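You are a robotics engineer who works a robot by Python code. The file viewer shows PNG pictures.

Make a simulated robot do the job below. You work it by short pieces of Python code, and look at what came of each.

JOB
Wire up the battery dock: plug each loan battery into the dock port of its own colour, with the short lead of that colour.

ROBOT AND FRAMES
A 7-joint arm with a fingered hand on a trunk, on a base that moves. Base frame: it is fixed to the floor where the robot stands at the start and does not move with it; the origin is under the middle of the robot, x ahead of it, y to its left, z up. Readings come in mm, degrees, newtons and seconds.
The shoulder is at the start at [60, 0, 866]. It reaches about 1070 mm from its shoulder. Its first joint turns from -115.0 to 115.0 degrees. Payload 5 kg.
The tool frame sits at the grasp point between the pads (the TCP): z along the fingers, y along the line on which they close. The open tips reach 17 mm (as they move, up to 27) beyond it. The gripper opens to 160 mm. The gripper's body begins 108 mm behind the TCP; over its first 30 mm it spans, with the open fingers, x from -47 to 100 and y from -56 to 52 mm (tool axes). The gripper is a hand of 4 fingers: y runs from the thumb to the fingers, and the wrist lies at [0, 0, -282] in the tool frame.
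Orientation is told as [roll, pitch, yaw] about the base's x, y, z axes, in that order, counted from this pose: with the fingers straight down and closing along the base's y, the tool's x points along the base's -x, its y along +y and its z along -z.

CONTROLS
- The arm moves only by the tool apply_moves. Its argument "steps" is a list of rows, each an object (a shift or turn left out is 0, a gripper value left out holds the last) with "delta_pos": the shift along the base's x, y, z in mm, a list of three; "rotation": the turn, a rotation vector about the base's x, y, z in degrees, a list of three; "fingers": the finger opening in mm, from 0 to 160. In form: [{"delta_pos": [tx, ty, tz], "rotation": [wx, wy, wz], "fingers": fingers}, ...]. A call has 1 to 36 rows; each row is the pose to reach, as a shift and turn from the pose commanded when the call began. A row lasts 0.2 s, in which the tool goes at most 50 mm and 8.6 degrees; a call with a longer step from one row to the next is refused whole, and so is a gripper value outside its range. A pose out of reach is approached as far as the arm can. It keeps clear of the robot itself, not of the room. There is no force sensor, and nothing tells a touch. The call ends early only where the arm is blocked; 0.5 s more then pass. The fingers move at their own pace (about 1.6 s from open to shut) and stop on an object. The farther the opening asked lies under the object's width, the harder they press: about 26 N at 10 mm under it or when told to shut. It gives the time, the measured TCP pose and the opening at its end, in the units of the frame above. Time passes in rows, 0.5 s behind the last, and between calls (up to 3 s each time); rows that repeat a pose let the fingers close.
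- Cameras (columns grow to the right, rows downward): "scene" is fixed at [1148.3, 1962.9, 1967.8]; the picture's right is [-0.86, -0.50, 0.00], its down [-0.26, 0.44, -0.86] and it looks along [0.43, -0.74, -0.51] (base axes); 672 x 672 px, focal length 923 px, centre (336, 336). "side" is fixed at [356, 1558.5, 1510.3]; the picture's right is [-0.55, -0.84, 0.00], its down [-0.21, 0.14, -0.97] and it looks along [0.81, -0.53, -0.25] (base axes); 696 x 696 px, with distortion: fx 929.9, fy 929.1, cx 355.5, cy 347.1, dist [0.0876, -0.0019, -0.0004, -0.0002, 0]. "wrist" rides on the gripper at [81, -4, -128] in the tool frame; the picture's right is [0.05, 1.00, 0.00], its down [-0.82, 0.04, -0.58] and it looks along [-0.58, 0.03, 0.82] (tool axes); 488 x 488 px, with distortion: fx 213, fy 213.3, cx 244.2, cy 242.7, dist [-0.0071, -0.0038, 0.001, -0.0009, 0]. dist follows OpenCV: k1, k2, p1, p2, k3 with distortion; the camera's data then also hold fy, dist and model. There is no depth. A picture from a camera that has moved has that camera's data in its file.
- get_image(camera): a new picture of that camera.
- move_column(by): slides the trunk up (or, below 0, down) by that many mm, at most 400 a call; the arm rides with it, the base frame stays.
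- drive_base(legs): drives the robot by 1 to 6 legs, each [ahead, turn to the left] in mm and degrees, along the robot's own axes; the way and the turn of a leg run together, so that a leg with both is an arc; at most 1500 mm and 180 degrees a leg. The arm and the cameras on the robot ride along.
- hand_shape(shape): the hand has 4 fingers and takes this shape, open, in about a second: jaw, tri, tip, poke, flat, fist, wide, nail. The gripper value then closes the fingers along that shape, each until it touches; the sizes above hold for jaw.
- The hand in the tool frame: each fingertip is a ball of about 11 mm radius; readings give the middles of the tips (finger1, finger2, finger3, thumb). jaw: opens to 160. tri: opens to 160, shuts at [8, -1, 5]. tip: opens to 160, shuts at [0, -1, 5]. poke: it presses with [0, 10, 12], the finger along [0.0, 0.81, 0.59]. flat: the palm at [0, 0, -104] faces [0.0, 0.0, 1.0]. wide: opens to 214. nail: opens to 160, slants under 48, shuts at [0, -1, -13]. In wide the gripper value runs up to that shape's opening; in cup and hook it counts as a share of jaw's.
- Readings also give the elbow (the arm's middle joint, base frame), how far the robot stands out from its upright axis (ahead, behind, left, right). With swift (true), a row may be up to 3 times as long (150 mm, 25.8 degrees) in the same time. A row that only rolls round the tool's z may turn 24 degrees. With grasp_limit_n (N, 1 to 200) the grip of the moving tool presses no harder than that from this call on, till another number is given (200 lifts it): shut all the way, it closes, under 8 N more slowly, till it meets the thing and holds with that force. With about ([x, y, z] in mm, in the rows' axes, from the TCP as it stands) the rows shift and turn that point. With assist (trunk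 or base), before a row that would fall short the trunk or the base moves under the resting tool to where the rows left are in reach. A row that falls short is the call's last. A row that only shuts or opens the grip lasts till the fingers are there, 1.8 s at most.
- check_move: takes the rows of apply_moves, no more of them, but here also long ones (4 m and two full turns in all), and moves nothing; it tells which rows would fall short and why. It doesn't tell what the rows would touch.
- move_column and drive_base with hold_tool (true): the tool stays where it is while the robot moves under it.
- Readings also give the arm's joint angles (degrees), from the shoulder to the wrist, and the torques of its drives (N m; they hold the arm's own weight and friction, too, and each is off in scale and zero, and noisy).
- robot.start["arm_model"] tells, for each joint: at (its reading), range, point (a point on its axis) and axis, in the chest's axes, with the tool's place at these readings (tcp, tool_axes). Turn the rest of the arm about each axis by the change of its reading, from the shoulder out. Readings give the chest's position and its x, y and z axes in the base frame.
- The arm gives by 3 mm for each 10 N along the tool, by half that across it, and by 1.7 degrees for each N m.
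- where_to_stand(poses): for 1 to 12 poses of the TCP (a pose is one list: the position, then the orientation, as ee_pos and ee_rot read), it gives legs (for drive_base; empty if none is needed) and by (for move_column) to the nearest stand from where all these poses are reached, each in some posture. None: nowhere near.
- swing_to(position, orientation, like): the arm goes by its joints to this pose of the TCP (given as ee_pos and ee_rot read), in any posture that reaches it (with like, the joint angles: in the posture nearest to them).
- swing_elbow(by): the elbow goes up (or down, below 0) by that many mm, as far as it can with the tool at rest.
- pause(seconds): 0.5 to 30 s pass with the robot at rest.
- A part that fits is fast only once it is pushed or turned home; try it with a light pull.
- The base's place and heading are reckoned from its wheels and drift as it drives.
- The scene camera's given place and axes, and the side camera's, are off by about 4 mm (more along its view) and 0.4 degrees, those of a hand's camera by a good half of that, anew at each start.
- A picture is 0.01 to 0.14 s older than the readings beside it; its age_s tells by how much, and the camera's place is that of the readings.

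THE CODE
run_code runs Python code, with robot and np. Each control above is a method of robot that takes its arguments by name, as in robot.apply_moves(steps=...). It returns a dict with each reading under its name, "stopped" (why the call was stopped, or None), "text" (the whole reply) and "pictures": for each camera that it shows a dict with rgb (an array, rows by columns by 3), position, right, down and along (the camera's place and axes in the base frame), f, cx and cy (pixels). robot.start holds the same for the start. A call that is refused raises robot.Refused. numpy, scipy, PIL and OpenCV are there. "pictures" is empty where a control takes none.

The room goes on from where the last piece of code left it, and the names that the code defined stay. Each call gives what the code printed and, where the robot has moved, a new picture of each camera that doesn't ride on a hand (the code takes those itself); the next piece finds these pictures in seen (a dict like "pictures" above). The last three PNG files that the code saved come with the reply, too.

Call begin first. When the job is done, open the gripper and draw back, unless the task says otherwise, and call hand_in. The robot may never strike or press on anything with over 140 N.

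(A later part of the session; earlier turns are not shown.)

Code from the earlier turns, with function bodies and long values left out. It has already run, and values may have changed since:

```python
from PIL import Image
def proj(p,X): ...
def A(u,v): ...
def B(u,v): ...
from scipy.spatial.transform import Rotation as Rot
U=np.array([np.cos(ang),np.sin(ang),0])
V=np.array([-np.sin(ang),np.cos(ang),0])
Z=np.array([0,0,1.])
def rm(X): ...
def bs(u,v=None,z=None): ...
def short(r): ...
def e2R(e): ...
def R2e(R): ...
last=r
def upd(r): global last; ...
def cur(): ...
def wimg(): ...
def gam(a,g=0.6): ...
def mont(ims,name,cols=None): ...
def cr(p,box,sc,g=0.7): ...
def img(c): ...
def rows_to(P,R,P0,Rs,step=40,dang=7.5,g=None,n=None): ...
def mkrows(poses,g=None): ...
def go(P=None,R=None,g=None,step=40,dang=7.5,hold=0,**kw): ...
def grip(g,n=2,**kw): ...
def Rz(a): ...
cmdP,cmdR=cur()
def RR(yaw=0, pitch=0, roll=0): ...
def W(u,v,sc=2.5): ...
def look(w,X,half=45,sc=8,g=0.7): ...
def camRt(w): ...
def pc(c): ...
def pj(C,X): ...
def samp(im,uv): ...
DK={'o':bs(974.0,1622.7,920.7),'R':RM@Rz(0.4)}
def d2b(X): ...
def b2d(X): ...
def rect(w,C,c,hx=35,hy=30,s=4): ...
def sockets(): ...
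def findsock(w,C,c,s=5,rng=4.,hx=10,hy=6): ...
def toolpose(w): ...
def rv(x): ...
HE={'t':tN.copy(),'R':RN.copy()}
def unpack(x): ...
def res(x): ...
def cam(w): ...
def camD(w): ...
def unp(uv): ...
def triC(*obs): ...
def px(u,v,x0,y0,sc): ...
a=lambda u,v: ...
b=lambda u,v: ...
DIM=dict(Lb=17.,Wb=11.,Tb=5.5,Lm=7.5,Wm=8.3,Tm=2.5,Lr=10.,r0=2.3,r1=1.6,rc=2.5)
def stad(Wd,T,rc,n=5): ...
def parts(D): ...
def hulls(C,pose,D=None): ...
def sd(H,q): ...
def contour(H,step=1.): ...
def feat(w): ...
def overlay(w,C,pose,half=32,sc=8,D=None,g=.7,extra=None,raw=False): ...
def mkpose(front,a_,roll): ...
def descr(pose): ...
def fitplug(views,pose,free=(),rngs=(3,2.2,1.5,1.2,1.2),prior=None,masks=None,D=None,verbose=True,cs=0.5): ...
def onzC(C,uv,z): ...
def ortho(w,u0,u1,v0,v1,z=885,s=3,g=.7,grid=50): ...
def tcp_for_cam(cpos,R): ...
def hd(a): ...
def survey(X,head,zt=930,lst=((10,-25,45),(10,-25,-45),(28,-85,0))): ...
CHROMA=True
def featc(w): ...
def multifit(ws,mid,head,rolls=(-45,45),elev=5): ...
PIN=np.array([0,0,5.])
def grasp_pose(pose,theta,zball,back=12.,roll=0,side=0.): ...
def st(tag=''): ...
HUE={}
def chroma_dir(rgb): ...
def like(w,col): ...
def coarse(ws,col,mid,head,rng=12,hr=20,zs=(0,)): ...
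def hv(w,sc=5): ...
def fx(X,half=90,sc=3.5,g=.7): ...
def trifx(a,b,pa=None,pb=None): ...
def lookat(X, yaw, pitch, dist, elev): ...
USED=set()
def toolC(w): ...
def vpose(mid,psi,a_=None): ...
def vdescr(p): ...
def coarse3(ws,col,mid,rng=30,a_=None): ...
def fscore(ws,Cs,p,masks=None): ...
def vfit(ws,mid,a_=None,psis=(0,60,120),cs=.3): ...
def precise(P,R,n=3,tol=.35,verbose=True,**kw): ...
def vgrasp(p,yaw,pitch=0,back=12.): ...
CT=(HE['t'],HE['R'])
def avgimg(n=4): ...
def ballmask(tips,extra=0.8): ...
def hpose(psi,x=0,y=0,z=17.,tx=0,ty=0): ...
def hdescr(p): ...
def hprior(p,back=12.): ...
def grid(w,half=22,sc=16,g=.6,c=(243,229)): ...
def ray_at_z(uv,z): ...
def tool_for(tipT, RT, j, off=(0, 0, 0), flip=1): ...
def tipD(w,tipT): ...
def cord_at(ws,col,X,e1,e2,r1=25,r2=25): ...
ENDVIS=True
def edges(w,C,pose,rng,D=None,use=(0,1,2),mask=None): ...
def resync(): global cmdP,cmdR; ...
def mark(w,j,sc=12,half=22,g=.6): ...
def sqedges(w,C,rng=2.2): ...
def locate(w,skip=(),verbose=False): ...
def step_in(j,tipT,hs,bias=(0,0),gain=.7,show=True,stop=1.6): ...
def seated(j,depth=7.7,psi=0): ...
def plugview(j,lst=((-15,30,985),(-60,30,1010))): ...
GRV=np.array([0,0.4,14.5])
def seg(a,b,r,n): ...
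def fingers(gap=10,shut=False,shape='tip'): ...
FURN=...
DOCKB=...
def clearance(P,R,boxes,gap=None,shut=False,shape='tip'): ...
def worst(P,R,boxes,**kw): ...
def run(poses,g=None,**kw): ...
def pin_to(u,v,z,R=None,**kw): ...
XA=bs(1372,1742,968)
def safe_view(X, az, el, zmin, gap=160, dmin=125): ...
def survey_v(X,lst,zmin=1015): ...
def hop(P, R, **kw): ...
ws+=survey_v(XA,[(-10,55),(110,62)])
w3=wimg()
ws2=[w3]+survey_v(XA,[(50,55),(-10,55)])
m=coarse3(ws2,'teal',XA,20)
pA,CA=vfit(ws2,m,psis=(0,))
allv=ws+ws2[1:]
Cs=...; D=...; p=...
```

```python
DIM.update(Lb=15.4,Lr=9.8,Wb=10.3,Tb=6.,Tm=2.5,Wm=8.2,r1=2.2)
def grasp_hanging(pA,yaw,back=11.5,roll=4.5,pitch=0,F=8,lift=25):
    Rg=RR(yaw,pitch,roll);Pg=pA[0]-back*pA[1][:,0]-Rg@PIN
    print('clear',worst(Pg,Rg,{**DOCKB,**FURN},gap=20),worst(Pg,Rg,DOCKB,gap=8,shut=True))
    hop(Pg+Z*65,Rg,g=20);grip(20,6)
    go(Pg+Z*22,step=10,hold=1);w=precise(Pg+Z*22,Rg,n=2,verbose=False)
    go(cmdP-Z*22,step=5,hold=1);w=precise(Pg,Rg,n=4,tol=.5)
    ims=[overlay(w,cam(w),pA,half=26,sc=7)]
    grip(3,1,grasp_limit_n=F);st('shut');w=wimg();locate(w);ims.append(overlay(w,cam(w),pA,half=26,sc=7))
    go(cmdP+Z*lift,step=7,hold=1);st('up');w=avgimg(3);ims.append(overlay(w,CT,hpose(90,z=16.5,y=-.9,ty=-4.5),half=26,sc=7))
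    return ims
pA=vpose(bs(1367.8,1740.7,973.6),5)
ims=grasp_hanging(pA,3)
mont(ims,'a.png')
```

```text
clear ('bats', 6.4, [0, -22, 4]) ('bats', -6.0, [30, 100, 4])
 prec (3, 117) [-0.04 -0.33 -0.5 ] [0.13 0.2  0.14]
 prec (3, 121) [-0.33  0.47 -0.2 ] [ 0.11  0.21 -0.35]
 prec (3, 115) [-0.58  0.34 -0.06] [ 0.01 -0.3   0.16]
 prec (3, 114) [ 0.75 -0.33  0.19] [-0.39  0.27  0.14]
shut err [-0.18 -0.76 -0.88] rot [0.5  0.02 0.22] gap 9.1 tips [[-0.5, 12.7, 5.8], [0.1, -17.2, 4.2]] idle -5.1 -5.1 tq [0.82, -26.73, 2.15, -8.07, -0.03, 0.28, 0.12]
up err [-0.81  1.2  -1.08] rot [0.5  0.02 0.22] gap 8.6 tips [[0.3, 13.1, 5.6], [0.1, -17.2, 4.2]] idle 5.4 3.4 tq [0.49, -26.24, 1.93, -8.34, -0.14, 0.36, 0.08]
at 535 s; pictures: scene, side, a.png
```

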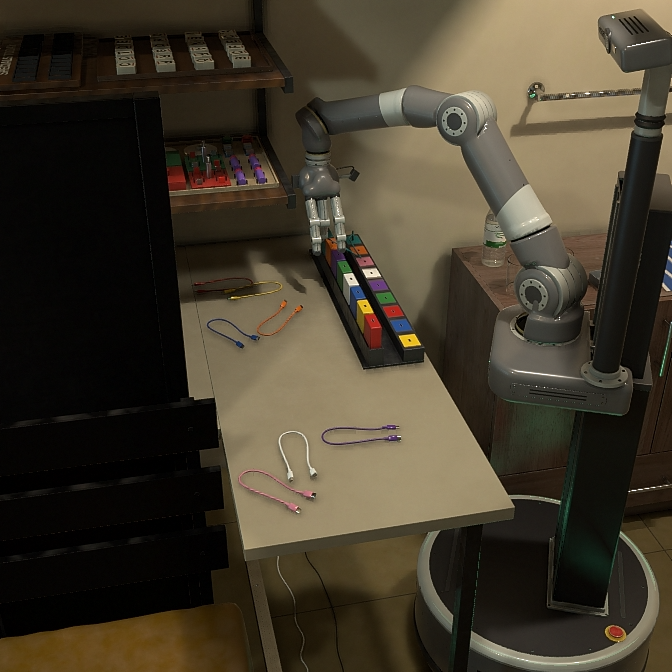

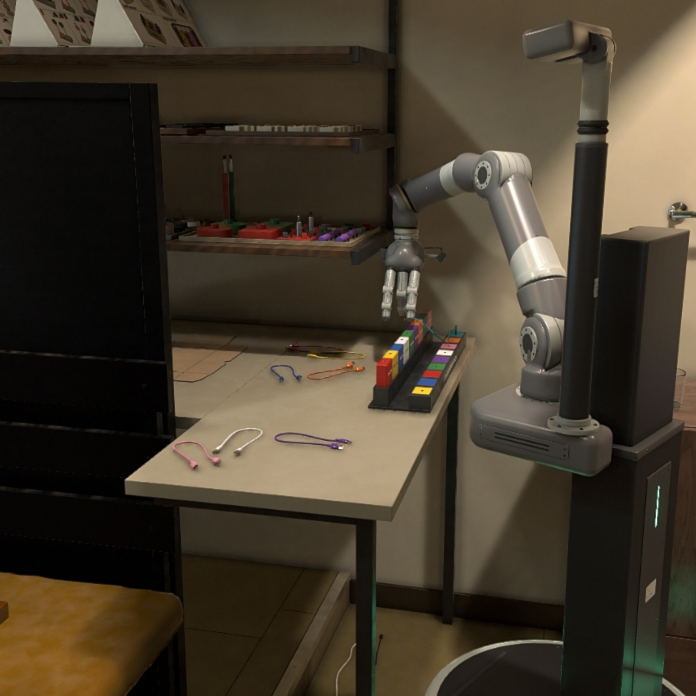

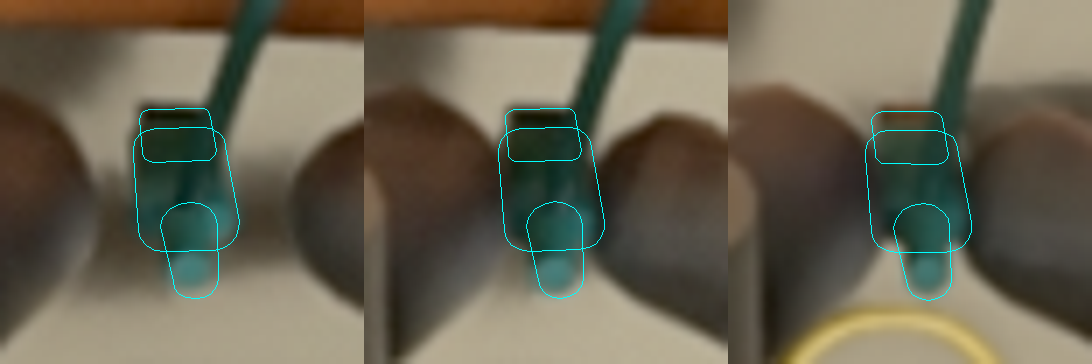

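```python
def inhand(w,p0,sig=(1.,1.,1.),sa=(6,3,3),rngs=(1.6,1.5,1.3,1.2)):
    tips=last['fingertips'];mk_=ballmask([0,[0,tips[1][1],6.],0,[0,tips[3][1],4.]],1.0)
    c0=p0[0]-11.5*p0[1][:,0]
    def pr(p): return np.r_[(p[0]-11.5*p[1][:,0]-c0)/np.array(sig),Rot.from_matrix(p0[1].T@p[1]).as_rotvec(degrees=True)/np.array(sa)]
    p,_,_=fitplug([(w,CT)],p0,rngs=rngs,prior=pr,masks=[mk_],cs=0);print(hdescr(p));return p
P0H=hpose(-90,z=16.5,y=-.9,ty=-4.5)
w=avgimg(5);ph=inhand(w,P0H)
imH=overlay(w,CT,ph,half=22,sc=7)
def hover(j,ph,h=8,up=14):
    tipT=ph[0]+7.7*ph[1][:,0];RT=ph[1].copy()
    if RT[1,1]>0:RT[:,1:]*=-1
    P,R=tool_for(tipT,RT,j,(0,0,h));print('hand',R2e(R)-[0,0,42.9],'clear',worst(P-Z*(h+4),R,{**DOCKB,**FURN},gap=8,shut=True))
    go(P+Z*up,R,step=8);go(P,R,step=5,hold=1);w=precise(P,R,n=3,tol=.6,verbose=False);return tipT
def step_in(j,tipT,hs=(4,2,.7,-.6,-2,-3.5,-5,-6.5,-8,-9.5),bias=(0,0),gain=.6,fmax=7.):
    ims=[];w=wimg();locate(w,skip=(j,));t_=tipD(w,tipT)-sockets()[j];hc=t_[2];tq=[last['joint torques'][1]]
    arm=np.linalg.norm((cmdP-np.array(last['chest position']))[:2])/1000-.06
    for h in hs:
        d=np.array([(bias[0]-t_[0])*gain,(bias[1]-t_[1])*gain,h-hc]);hc=h
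        if h<-1:d[:2]=0
        go(cmdP+DK['R']@d,step=3,hold=1);w=wimg();locate(w,skip=(j,));t_=tipD(w,tipT)-sockets()[j]
        if h>1:tq.append(last['joint torques'][1])
        F=(last['joint torques'][1]-np.mean(tq))/arm
        print('%5.1f'%h,t_,w['ns'],'gap',last['finger_gap'],'F %.1f'%F);ims.append(mark(w,j,sc=6))
        if F>fmax or t_[2]-h>4.5 or last['finger_gap']<3.5:break
    return ims,t_,h
tipT=hover(16,ph);short(last)
ims,t_,h=step_in(16,tipT)
mont([imH[:264,:264]]+ims,'a.png',6)
```

```text
fit n [37] rms 0.18 sig [0.51 0.13 0.84 2.85 0.47 0.52]
front [ 0.52 -2.24 17.12] tip [ 0.5  -2.91 24.79] tilt x -0.1 y -5.0 psi 88.7
hand [ 4.98  0.12 -0.78] clear ('bats', 0.3, [0, -22, 14])
{'stopped': None, 'clock': 539.3, 'ee_pos': [2228.8, 114.1, 1013.6], 'ee_rot': [5.0, -0.3, 42.2], 'finger_gap': 8.5, 'joint angles': [39.5, 39.9, 13.6, 62.8, -35.7, 98.5, -172.1], 'robot x, y, heading': [1536.9, 239.5, 18.1], 'elbow': [1858.8, 163.5, 1335.5], 'chest position': [1538.4, 238.7, 1064.5]}
  4.0 [0.35 0.37 4.23] (6, 162) gap 8.5 F -0.4
  2.0 [0.54 0.4  2.01] (6, 152) gap 8.5 F 0.1
  0.7 [-0.75 -0.48  0.65] (5, 161) gap 8.5 F -0.4
 -0.6 [-0.19  0.78  0.01] (5, 147) gap 8.5 F 0.3
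 -2.0 [-0.14  0.68 -0.84] (5, 157) gap 8.5 F 2.0
 -3.5 [-0.07  0.58 -1.52] (5, 156) gap 8.5 F 3.4
 -5.0 [ 0.23  0.54 -2.22] (5, 157) gap 8.7 F 6.3
 -6.5 [ 0.47  0.41 -2.64] (5, 156) gap 8.8 F 7.0
at 544 s; pictures: scene, side, a.png
```

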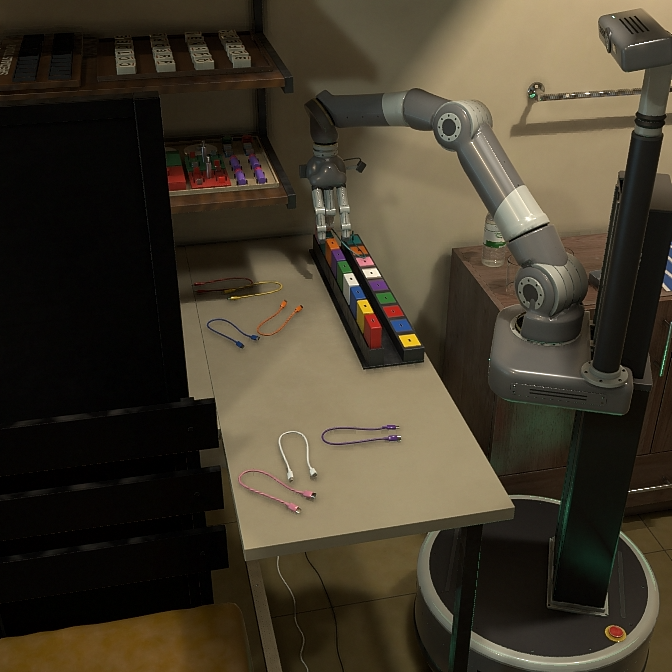

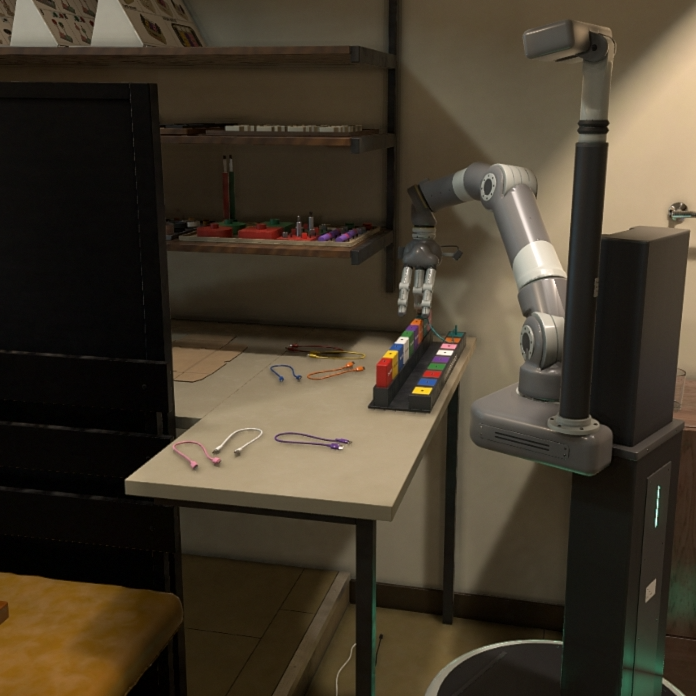

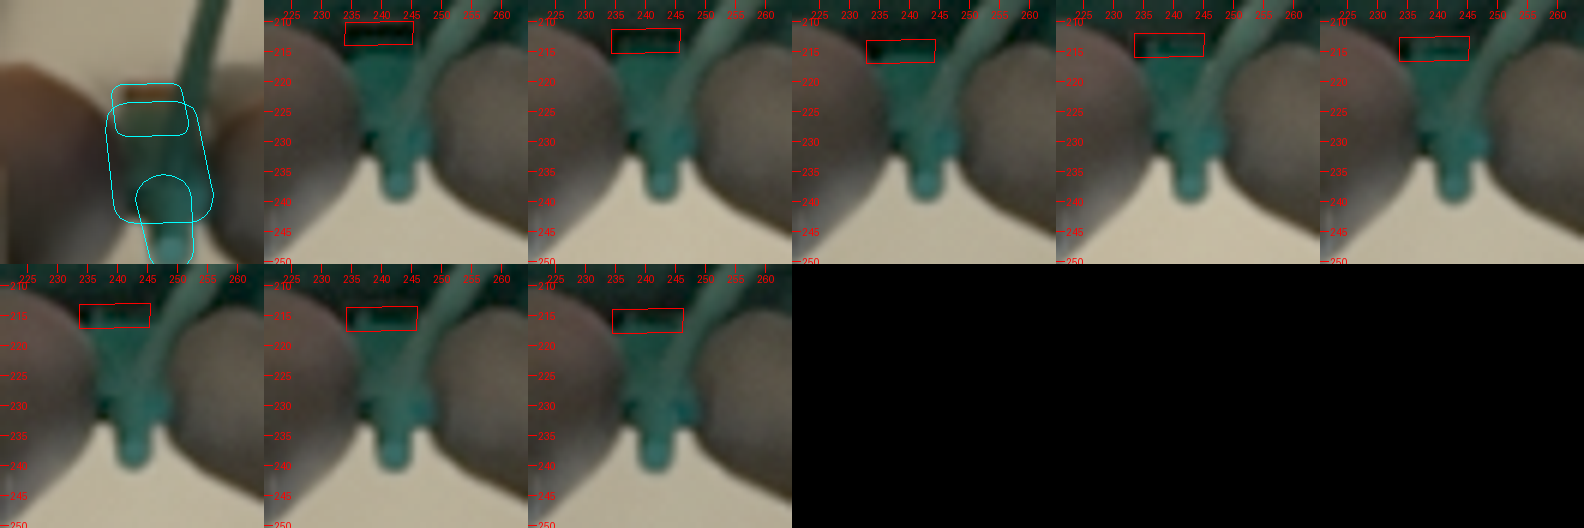

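```python
ims=[]
for k in range(3):
    go(cmdP-Z*1.3,hold=1);w=avgimg(2);locate(w,skip=(16,));t_=tipD(w,tipT)-sockets()[16]
    print(k,t_,w['ns'],'gap',last['finger_gap'],'tq',last['joint torques']);ims.append(mark(w,16,sc=8,g=.45))
    if t_[2]<-4.3:break
mont(ims,'a.png')
```

```text
0 [ 0.14  0.31 -2.81] (5, 147) gap 8.6 tq [0.19, -23.91, 2.58, -5.22, 0.19, 0.54, 0.18]
1 [ 0.4   0.2  -3.23] (5, 152) gap 8.9 tq [0.01, -22.55, 2.65, -4.48, 0.21, 0.63, 0.12]
2 [ 0.12  0.2  -3.81] (5, 150) gap 9.2 tq [0.09, -22.19, 2.4, -4.11, 0.13, 0.67, 0.14]
at 546 s; pictures: scene, side, a.png
```

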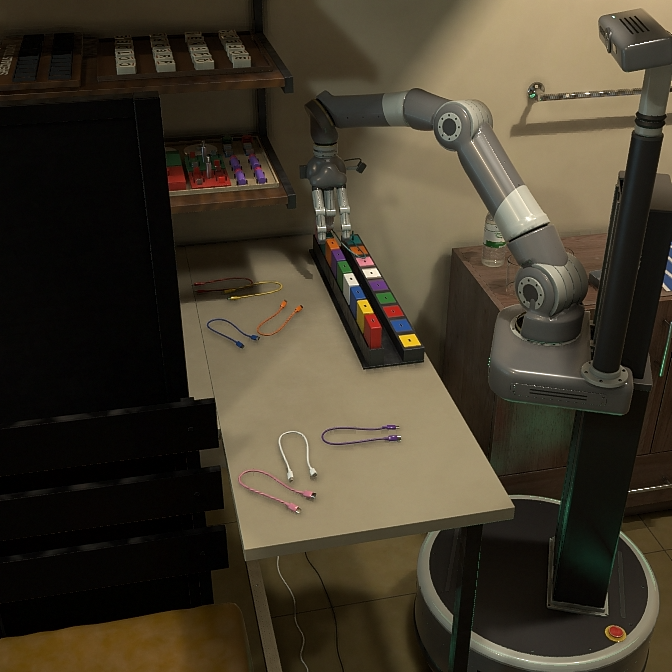

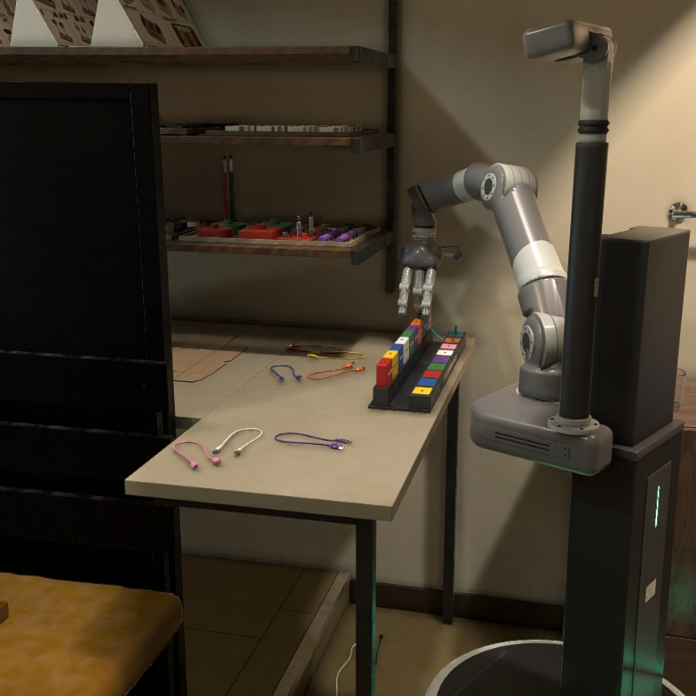

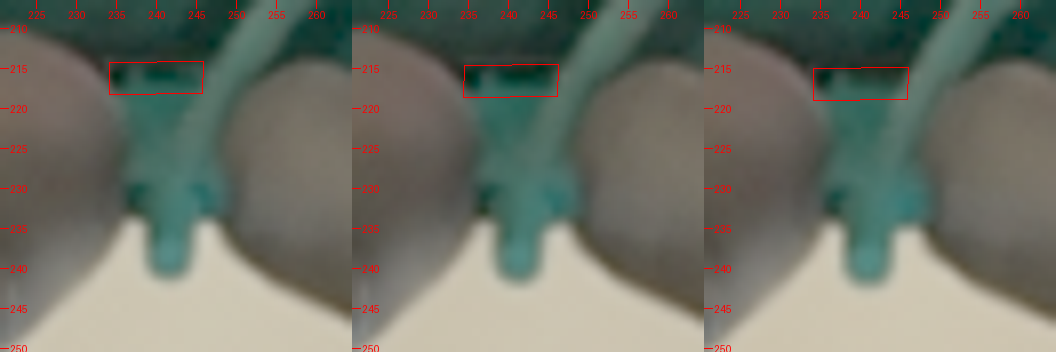

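```python
go(cmdP+Z*14,step=4,hold=1);resync()
w1=avgimg(3);locate(w1,skip=(16,))
go(cmdP+Z*20+V*30+U*10,step=6,hold=1);w=avgimg(6);st()
mont([mark(w1,16,sc=14,g=.45),grid(w,sc=14)],'a.png')
```

```text
err [ 0.28 -1.89 -0.32] rot [-0.13  0.01 -0.09] gap 8.6 tips [[-0.3, 12.2, 4.9], [0.1, -17.2, 4.2]] idle 5.4 3.4 tq [-0.06, -29.52, 2.6, -8.07, 0.11, 0.26, 0.14]
at 548 s; pictures: scene, side, a.png
```

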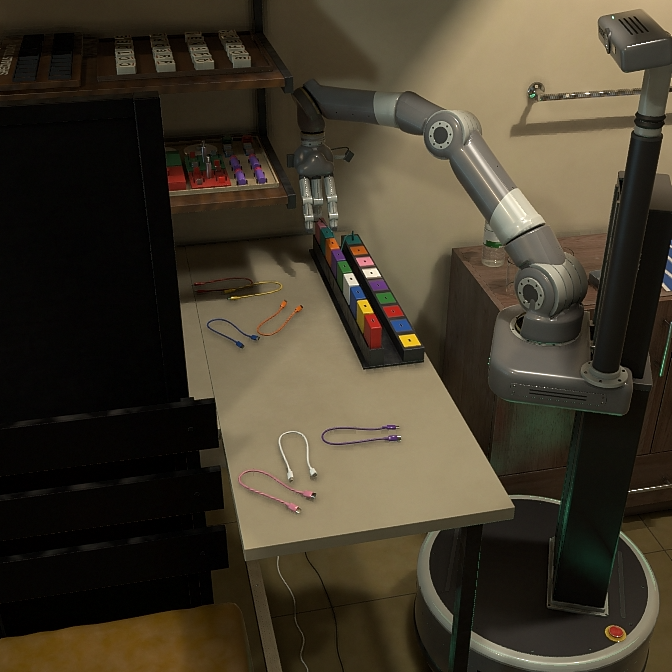

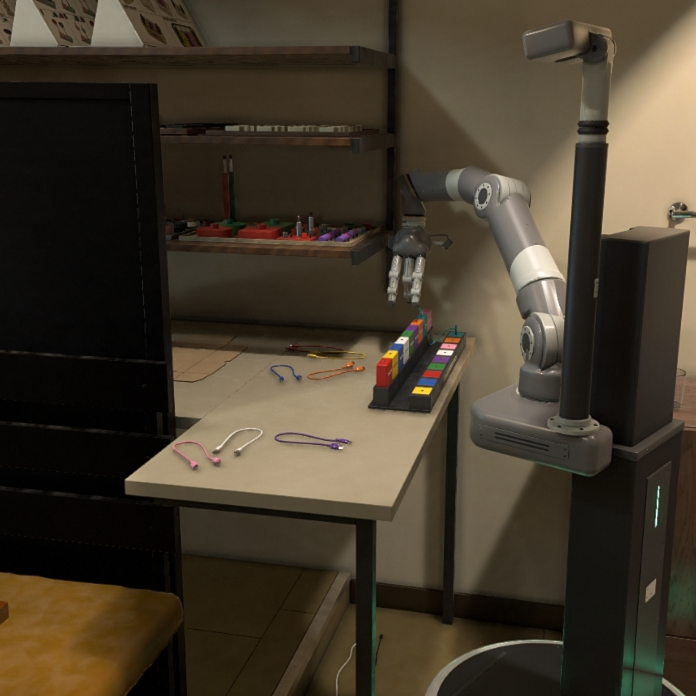

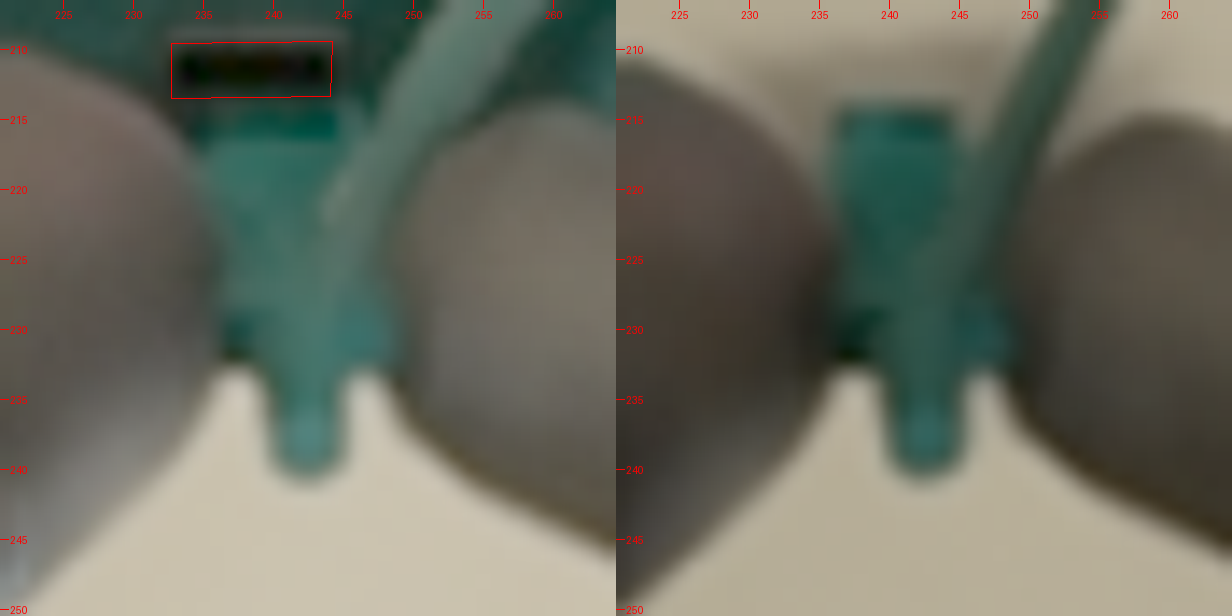

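```python
def meas(j,tipT):
    w=wimg();locate(w,skip=(j,));return w,tipD(w,tipT)-sockets()[j]
def dmove(d,**kw): return go(cmdP+DK['R']@np.array(d,float),step=2.5,hold=1,**kw)
def enter(j,tipT,biases=((0,0),(0,0),(0,-.7),(0,.7),(.6,0),(-.6,0),(0,-1.3),(0,1.3)),h0=1.8,fmax=7.):
    ims=[];w,t_=meas(j,tipT);arm=np.linalg.norm((cmdP-np.array(last['chest position']))[:2])/1000-.06;tq=[]
    dmove([-t_[0]*.6,-t_[1]*.6,h0-t_[2]]);hc=h0
    for b in biases:
        for it in range(5):
            w,t_=meas(j,tipT);e=np.array(b)-t_[:2];tq.append(last['joint torques'][1])
            if np.abs(e).max()<.35 and abs(t_[2]-h0)<.7:break
            dmove([*(e*.55),(h0-t_[2])*.55])
        pre=t_.copy();dz=-2.4-t_[2];dmove([0,0,dz]);w,t_=meas(j,tipT);F=(last['joint torques'][1]-np.median(tq))/arm
        print('try',b,'from',pre,'->',t_,'F %.1f'%F,'gap',last['finger_gap']);ims.append(mark(w,j,sc=6,g=.5))
        if last['finger_gap']<3.5: print('LOST');return ims,False
        if t_[2]<-1.65 or F<1.0:
            dmove([0,0,-1.6]);w,t2=meas(j,tipT);F=(last['joint torques'][1]-np.median(tq))/arm;print('   ',t2,'F %.1f'%F)
            if t2[2]<-2.6:
                h=-4.
                for k in range(5):
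                    dmove([0,0,-1.4]);h-=1.4;w,t2=meas(j,tipT);F=(last['joint torques'][1]-np.median(tq))/arm;print('   ',t2,'F %.1f'%F);ims.append(mark(w,j,sc=6,g=.5))
                    if F>fmax or t2[2]<-5.6:break
                dmove([0,0,(t2[2]-h)*.8+.7]);return ims,True
            dmove([0,0,1.6])
        dmove([0,0,-dz])
    return ims,False
tipT=ray_at_z((240.5,215.3),24.4);print(tipT)
RT=hpose(-90,ty=-3.5)[1];ph=(tipT-7.7*RT[:,0],RT)
tipT=hover(16,ph,h=6)
ims,ok=enter(16,tipT);print(ok)
mont(ims,'a.png',6)
```

```text
[ 0.43 -2.18 24.4 ]
hand [3.5  0.   0.49] clear ('bats', 0.4, [0, -22, 14])
try (0, 0) from [ 0.04 -0.2   2.39] -> [ 0.45  0.18 -2.26] F 2.1 gap 8.6
    [ 0.34 -0.8  -2.6 ] F 3.0
    [-0.14 -0.67 -3.39] F 4.9
    [ 0.05 -0.64 -4.12] F 7.1
True
at 558 s; pictures: scene, side, a.png
```

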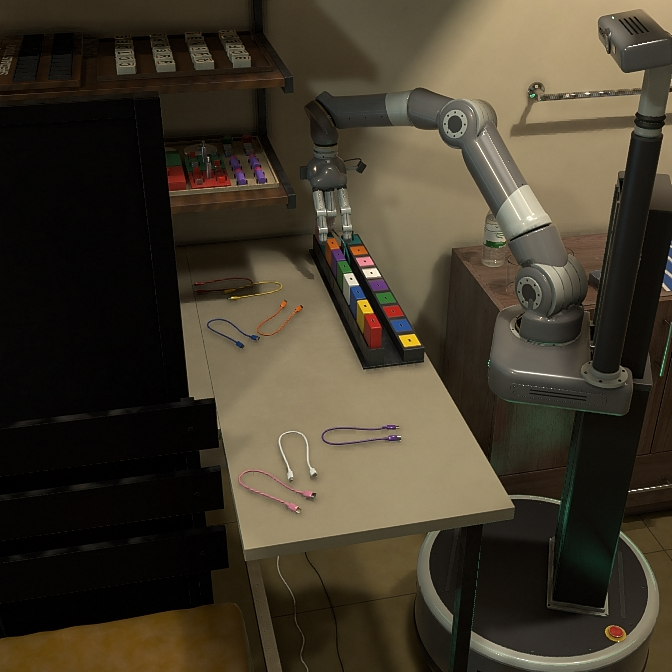

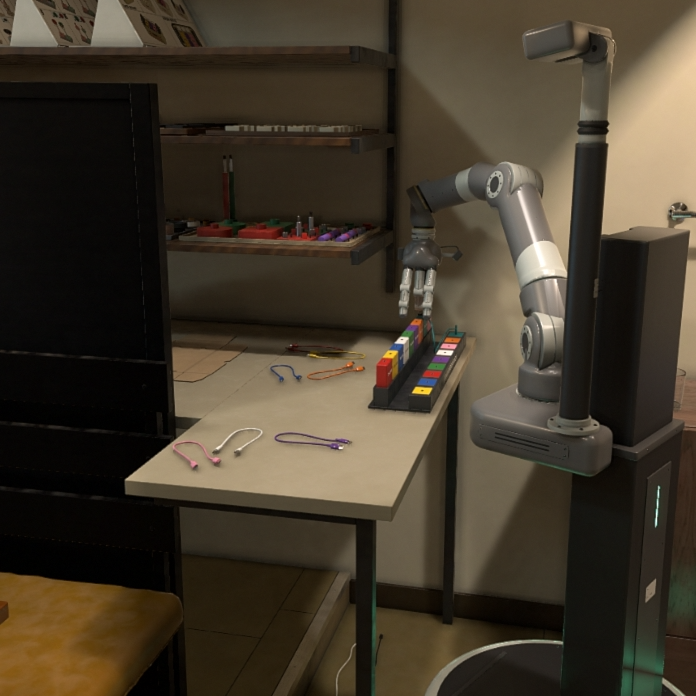

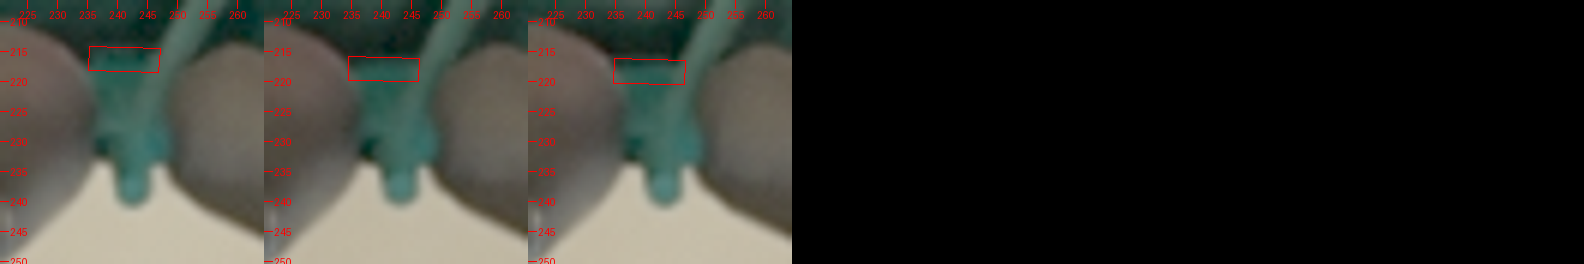

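```python
ims=[]
for dz in (0,-2,-2,-1.5,-1.5,4,2,1.5):
    if dz:dmove([0,0,dz])
    w,t_=meas(16,tipT);print(dz,t_,last['joint torques'][1]);ims.append(mark(w,16,sc=5,g=.5))
mont(ims,'a.png',8)
```

```text
0 [-0.39 -0.69 -3.75] -26.36
-2 [-0.04 -0.03 -4.  ] -25.82
-2 [ 0.01 -0.13 -4.51] -24.0
-1.5 [ 0.02 -0.07 -5.21] -23.11
-1.5 [-0.3  -0.06 -5.53] -21.53
4 [-0.49 -0.11 -4.92] -24.84
2 [-0.38 -0.12 -4.41] -26.62
1.5 [-0.29 -0.11 -3.91] -28.0
at 562 s; pictures: scene, side, a.png
```

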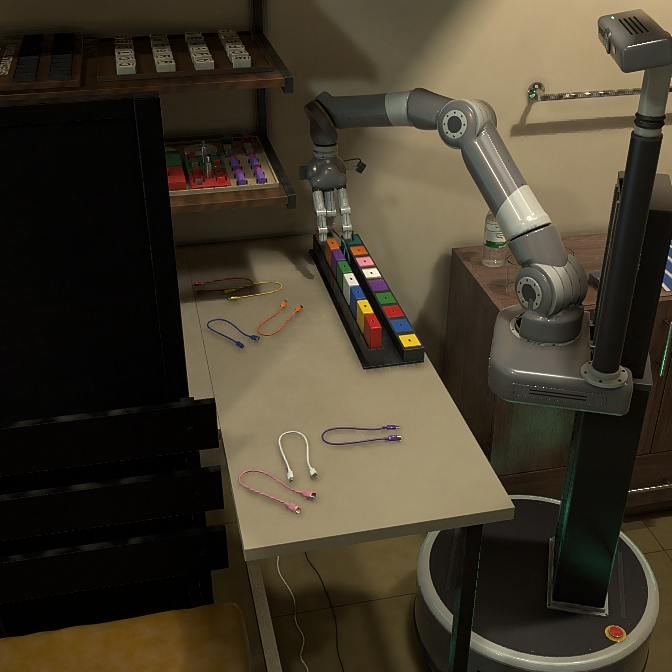

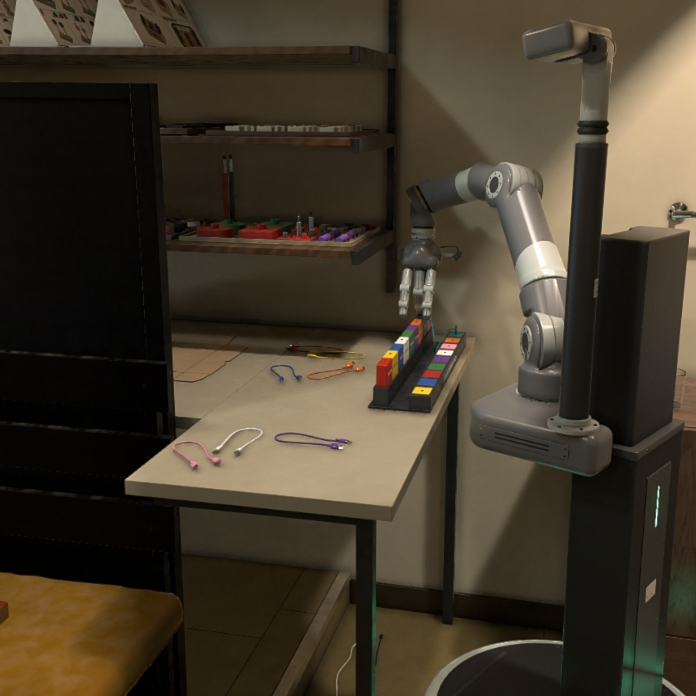

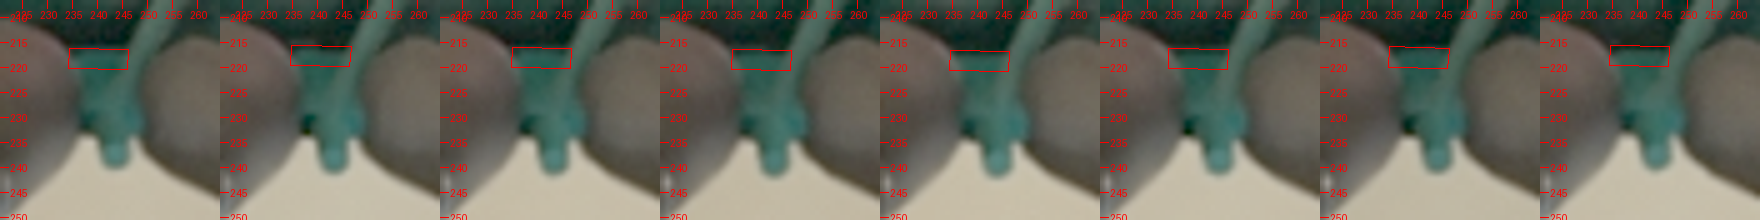

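```python
def press(j,yaw=.5,fmax=15.,roll=0.):
    grip(20,3,grasp_limit_n=200);w=wimg();locate(w,skip=(j,));ims=[mark(w,j,sc=6,g=.5)]
    USED.add(j)
    R=RR(yaw,0,roll);P=d2b(sockets()[j]+np.array([0,0,29.]))-R@GRV
    go(cmdP+Z*28,step=7);go(P+Z*12,R);grip(0,2)
    go(P,step=6,hold=1);w=precise(P,R,n=4,tol=.6,verbose=False)
    arm=np.linalg.norm((cmdP-np.array(last['chest position']))[:2])/1000-.06;tq0=last['joint torques'][1];h=29;t_=np.zeros(3)
    for k in range(14):
        dz=-3 if k<2 else -1.7;h+=dz
        go(cmdP+DK['R']@np.array([-t_[0]*.4,-t_[1]*.3,dz]),hold=1) if h>-5 else None
        w=wimg();locate(w);t_=tipD(w,GRV)-sockets()[j];F=(last['joint torques'][1]-tq0)/arm
        print('%.1f'%h,t_,'F %.1f'%F)
        if F>fmax or (t_[2]<19.2 and F>11.5) or t_[2]<16:break
    go(cmdP+Z*(t_[2]-h+12),step=5);go(cmdP+Z*25,g=20);resync()
    return ims
ims=press(16)
def plugview(j,azs=((80,35),)):
    XS=d2b(sockets()[j]);out=[]
    for az,el in azs:
        v=safe_view(XS+Z*8,az,el,1000)
        if v is None: print('no view');continue
        hop(*v);w=avgimg(3);locate(w)
        out+=[overlay(w,cam(w),seated(j,7.7),half=26,sc=7,raw=r_) for r_ in (True,False)]
    return out
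ims+=plugview(16)
mont(ims,'a.png')
```

```text
26.0 [ 0.49  1.23 25.31] F -1.0
23.0 [ 0.32  0.2  23.47] F -0.8
21.3 [ 0.15  0.28 23.27] F 2.9
19.6 [-0.5   0.57 23.  ] F 5.8
17.9 [-1.15  0.56 22.55] F 8.3
16.2 [-0.67  0.19 22.13] F 9.7
14.5 [ 0.66  0.31 19.84] F 8.0
12.8 [-0.8   0.23 18.9 ] F 9.5
11.1 [ 0.35  0.34 18.57] F 10.7
STOP None err [0.53 1.   8.87] 0.23659469989951476 [42.9, 36.9, 20.1, 68.9, -38.8, 90.3, -166.0]
9.4 [-0.04 -0.02 18.15] F 12.8
at 579 s; pictures: scene, side, a.png
```

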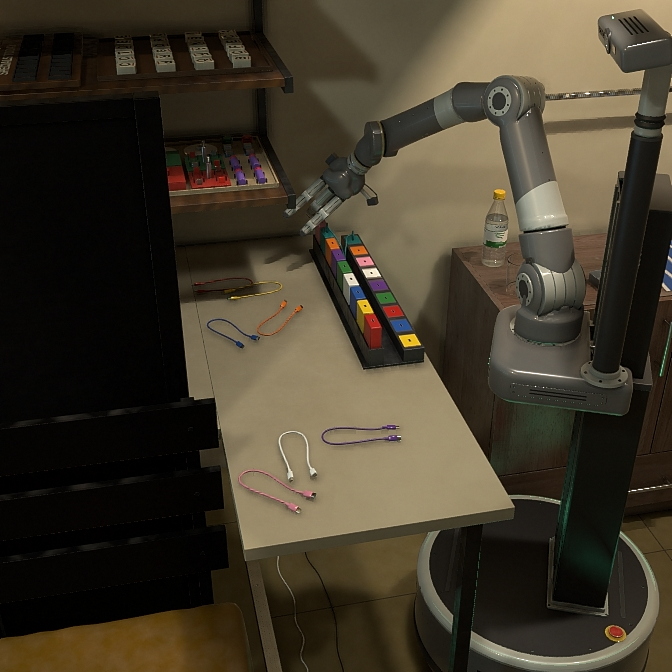

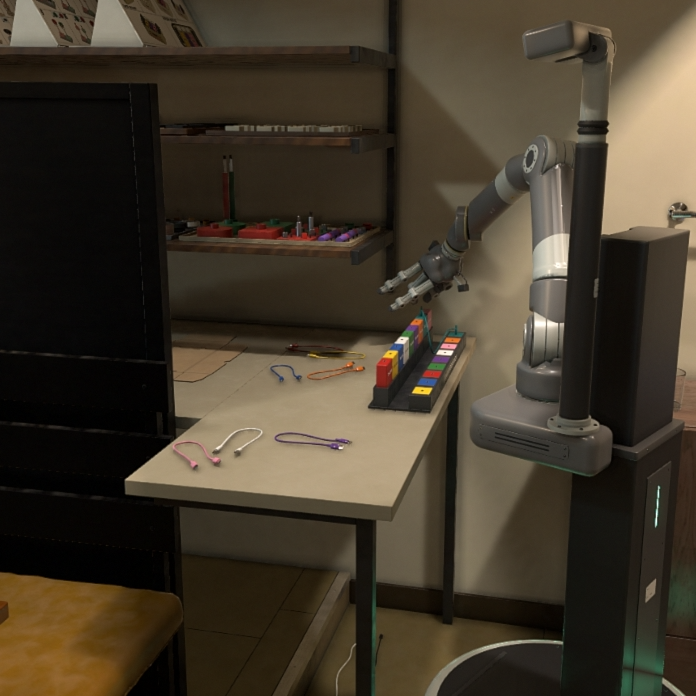

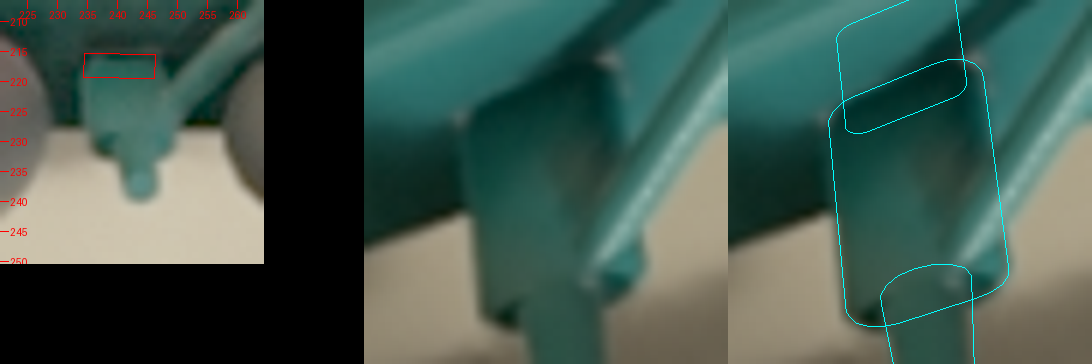

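```python
hop(bs(1400,1700,1090),RR(-15,0),g=160);w=wimg();locate(w)
im1=cr(w,(60,0,428,260),2.4)
go(bs(1000,1750,1100),RR(-10,0))
go(bs(640,1990,1030),RR(0,0),hold=1);T2_=wimg()
mont([im1,ortho(T2_,440,800,1780,2070,s=2.4)],'a.png')
```

```text
at 587 s; pictures: scene, side, a.png
```

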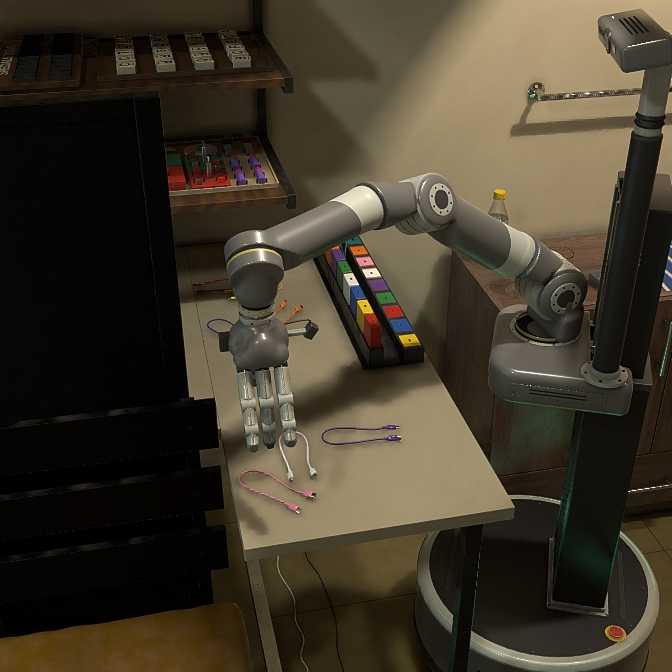

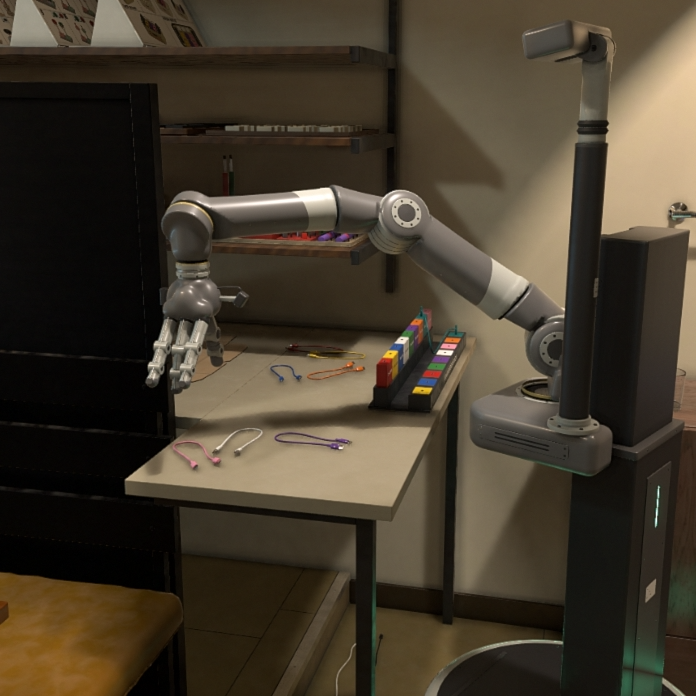

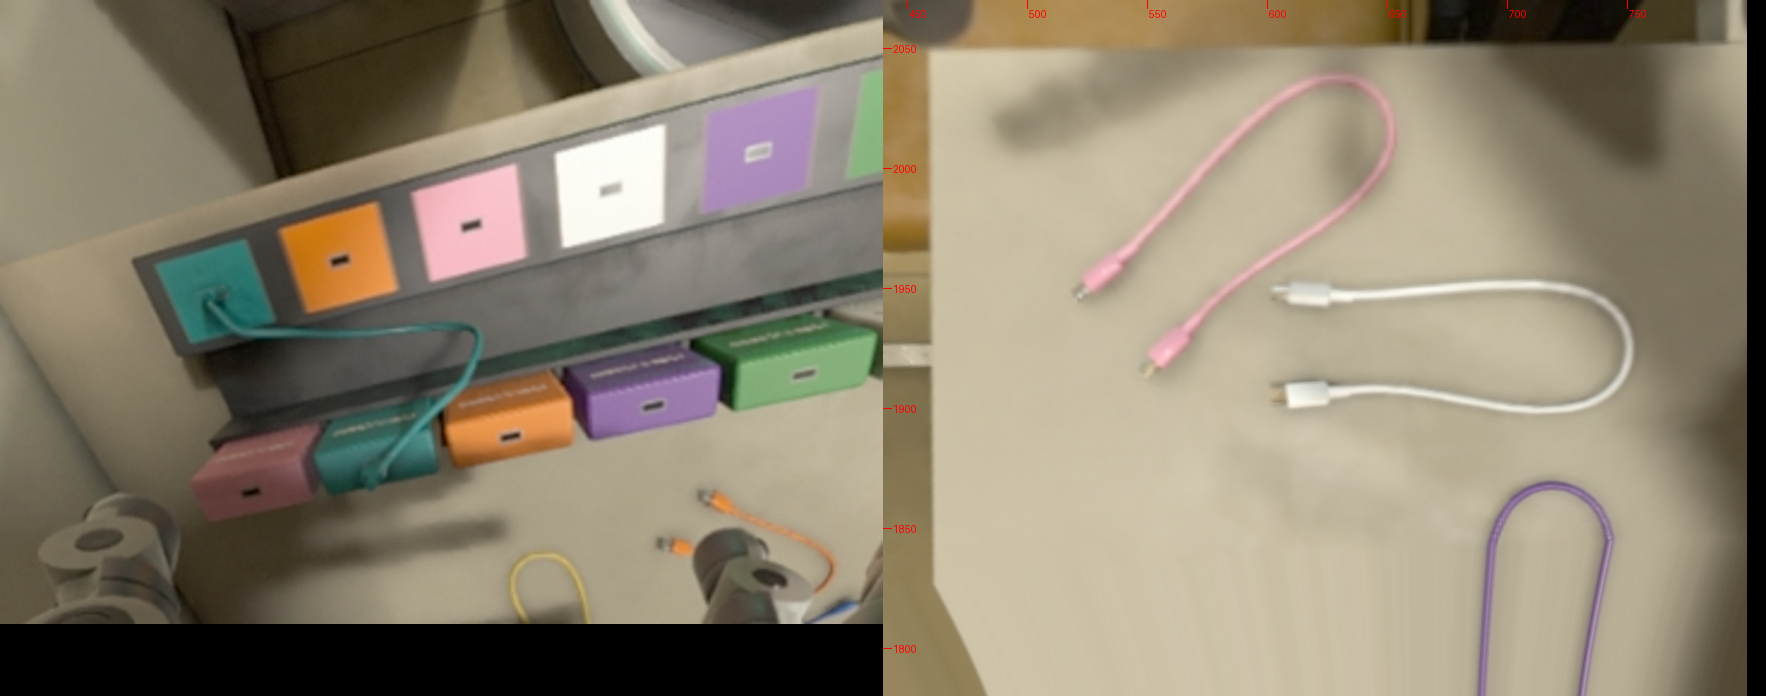

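```python
print(HUE, ENDVIS, CHROMA, USED)
print(st())
```

```text
crop (p, box, sc, name)
ray (p, uv)
tri (*obs)
onz (p, uv, z)
proj (p, X)
A (u, v)
B (u, v)
a (u, v)
b (u, v)
rm (X)
bs (u, v=None, z=None)
short (r)
e2R (e)
R2e (R)
upd (r)
cur ()
wimg ()
gam (a, g=0.6)
mont (ims, name, cols=None)
cr (p, box, sc, g=0.7)
img (c)
rows_to (P, R, P0, Rs, step=40, dang=7.5, g=None, n=None)
mkrows (poses, g=None)
run (poses, g=None, **kw)
go (P=None, R=None, g=None, step=40, dang=7.5, hold=0, **kw)
grip (g, n=2, **kw)
Rz (a)
RR (yaw=0, pitch=0, roll=0)
W (u, v, sc=2.5)
look (w, X, half=45, sc=8, g=0.7)
least_squares (fun, x0, jac='2-point', bounds=(-inf, inf), method='trf', ftol=1e-08, xtol=1e-08, gtol=1e-08, x_scale=None, loss='linear', f_scale=1.0, diff_step=None, tr_solver=None, tr_options=None, jac_sparsity=None, max_nfev=None, verbose=0, args=(), kwargs=None, callback=None, workers=None)
camRt (w)
pc (c)
pj (C, X)
samp (im, uv)
d2b (X)
b2d (X)
camD (w)
rect (w, C, c, hx=35, hy=30, s=4)
fftconvolve (in1, in2, mode='full', axes=None)
sockets ()
findsock (w, C, c, s=5, rng=4.0, hx=10, hy=6)
toolpose (w)
rv (x)
unpack (x)
res (x)
cam (w)
unp (uv)
triC (*obs)
px (u, v, x0, y0, sc)
stad (Wd, T, rc, n=5)
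parts (D)
hulls (C, pose, D=None)
sd (H, q)
contour (H, step=1.0)
feat (w)
edges (w, C, pose, rng, D=None, use=(0, 1, 2), mask=None)
fitplug (views, pose, free=(), rngs=(3, 2.2, 1.5, 1.2, 1.2), prior=None, masks=None, D=None, verbose=True, cs=0.5)
overlay (w, C, pose, half=32, sc=8, D=None, g=0.7, extra=None, raw=False)
mkpose (front, a_, roll)
descr (pose)
onzC (C, uv, z)
ortho (w, u0, u1, v0, v1, z=885, s=3, g=0.7, grid=50)
tcp_for_cam (cpos, R)
hd (a)
survey (X, head, zt=930, lst=((10, -25, 45), (10, -25, -45), (28, -85, 0)))
multifit (ws, mid, head, rolls=(-45, 45), elev=5)
featc (w)
grasp_pose (pose, theta, zball, back=12.0, roll=0, side=0.0)
st (tag='')
chroma_dir (rgb)
like (w, col)
coarse (ws, col, mid, head, rng=12, hr=20, zs=(0,))
hv (w, sc=5)
fx (X, half=90, sc=3.5, g=0.7)
trifx (a, b, pa=None, pb=None)
lookat (X, yaw, pitch, dist, elev)
locate (w, skip=(), verbose=False)
toolC (w)
vpose (mid, psi, a_=None)
vdescr (p)
coarse3 (ws, col, mid, rng=30, a_=None)
fscore (ws, Cs, p, masks=None)
vfit (ws, mid, a_=None, psis=(0, 60, 120), cs=0.3)
precise (P, R, n=3, tol=0.35, verbose=True, **kw)
vgrasp (p, yaw, pitch=0, back=12.0)
avgimg (n=4)
ballmask (tips, extra=0.8)
hpose (psi, x=0, y=0, z=17.0, tx=0, ty=0)
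hdescr (p)
mk_ (q)
hprior (p, back=12.0)
grid (w, half=22, sc=16, g=0.6, c=(243, 229))
ray_at_z (uv, z)
tool_for (tipT, RT, j, off=(0, 0, 0), flip=1)
tipD (w, tipT)
survey_v (X, lst, zmin=1015)
cord_at (ws, col, X, e1, e2, r1=25, r2=25)
resync ()
mark (w, j, sc=12, half=22, g=0.6)
sqedges (w, C, rng=2.2)
step_in (j, tipT, hs=(4, 2, 0.7, -0.6, -2, -3.5, -5, -6.5, -8, -9.5), bias=(0, 0), gain=0.6, fmax=7.0)
seated (j, depth=7.7, psi=0)
plugview (j, azs=((80, 35),))
seg (a, b, r, n)
fingers (gap=10, shut=False, shape='tip')
clearance (P, R, boxes, gap=None, shut=False, shape='tip')
worst (P, R, boxes, **kw)
_run0 (poses, g=None, **kw)
pin_to (u, v, z, R=None, **kw)
safe_view (X, az, el, zmin, gap=160, dmin=125)
hop (P, R, **kw)
grasp_hanging (pA, yaw, back=11.5, roll=4.5, pitch=0, F=8, lift=25)
inhand (w, p0, sig=(1.0, 1.0, 1.0), sa=(6, 3, 3), rngs=(1.6, 1.5, 1.3, 1.2))
hover (j, ph, h=8, up=14)
meas (j, tipT)
dmove (d, **kw)
press (j, yaw=0.5, fmax=15.0, roll=0.0)
{'teal': (array([-0.81,  0.47,  0.34]), 0.03, 0.6)} True True {8, 16}
 err [ 1.04  0.37 -2.1 ] rot [0.2 0.  0.2] gap 160.0 tips [[0.2, 90.8, 5.3], [0.4, -93.2, 4.8]] idle -15.0 -15.4 tq [0.95, -29.99, 4.83, -7.61, 0.02, -0.04, 0.15]
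None
at 587 s; pictures: none, as the robot has not moved
```

```python
short(last)
r=go(bs(570,1880,1030),RR(0,0),hold=1)
w=wimg();Image.fromarray(gam(w['rgb'],.7)).resize((976,976),Image.BICUBIC).save('w.png')
Image.fromarray(ortho(w,450,820,1700,2070,s=2.6)).save('o.png')
```

```text
{'stopped': None, 'clock': 586.6, 'ee_pos': [1894.4, 885.3, 1027.9], 'ee_rot': [-0.2, 0.0, 42.7], 'finger_gap': 160.0, 'joint angles': [-30.8, 48.8, 37.1, 50.8, -60.6, 105.8, -89.7], 'robot x, y, heading': [1536.9, 239.5, 18.1], 'elbow': [1785.1, 506.8, 1296.1], 'chest position': [1538.2, 239.2, 1063.7]}
at 588 s; pictures: scene, side, w.png, o.png
```

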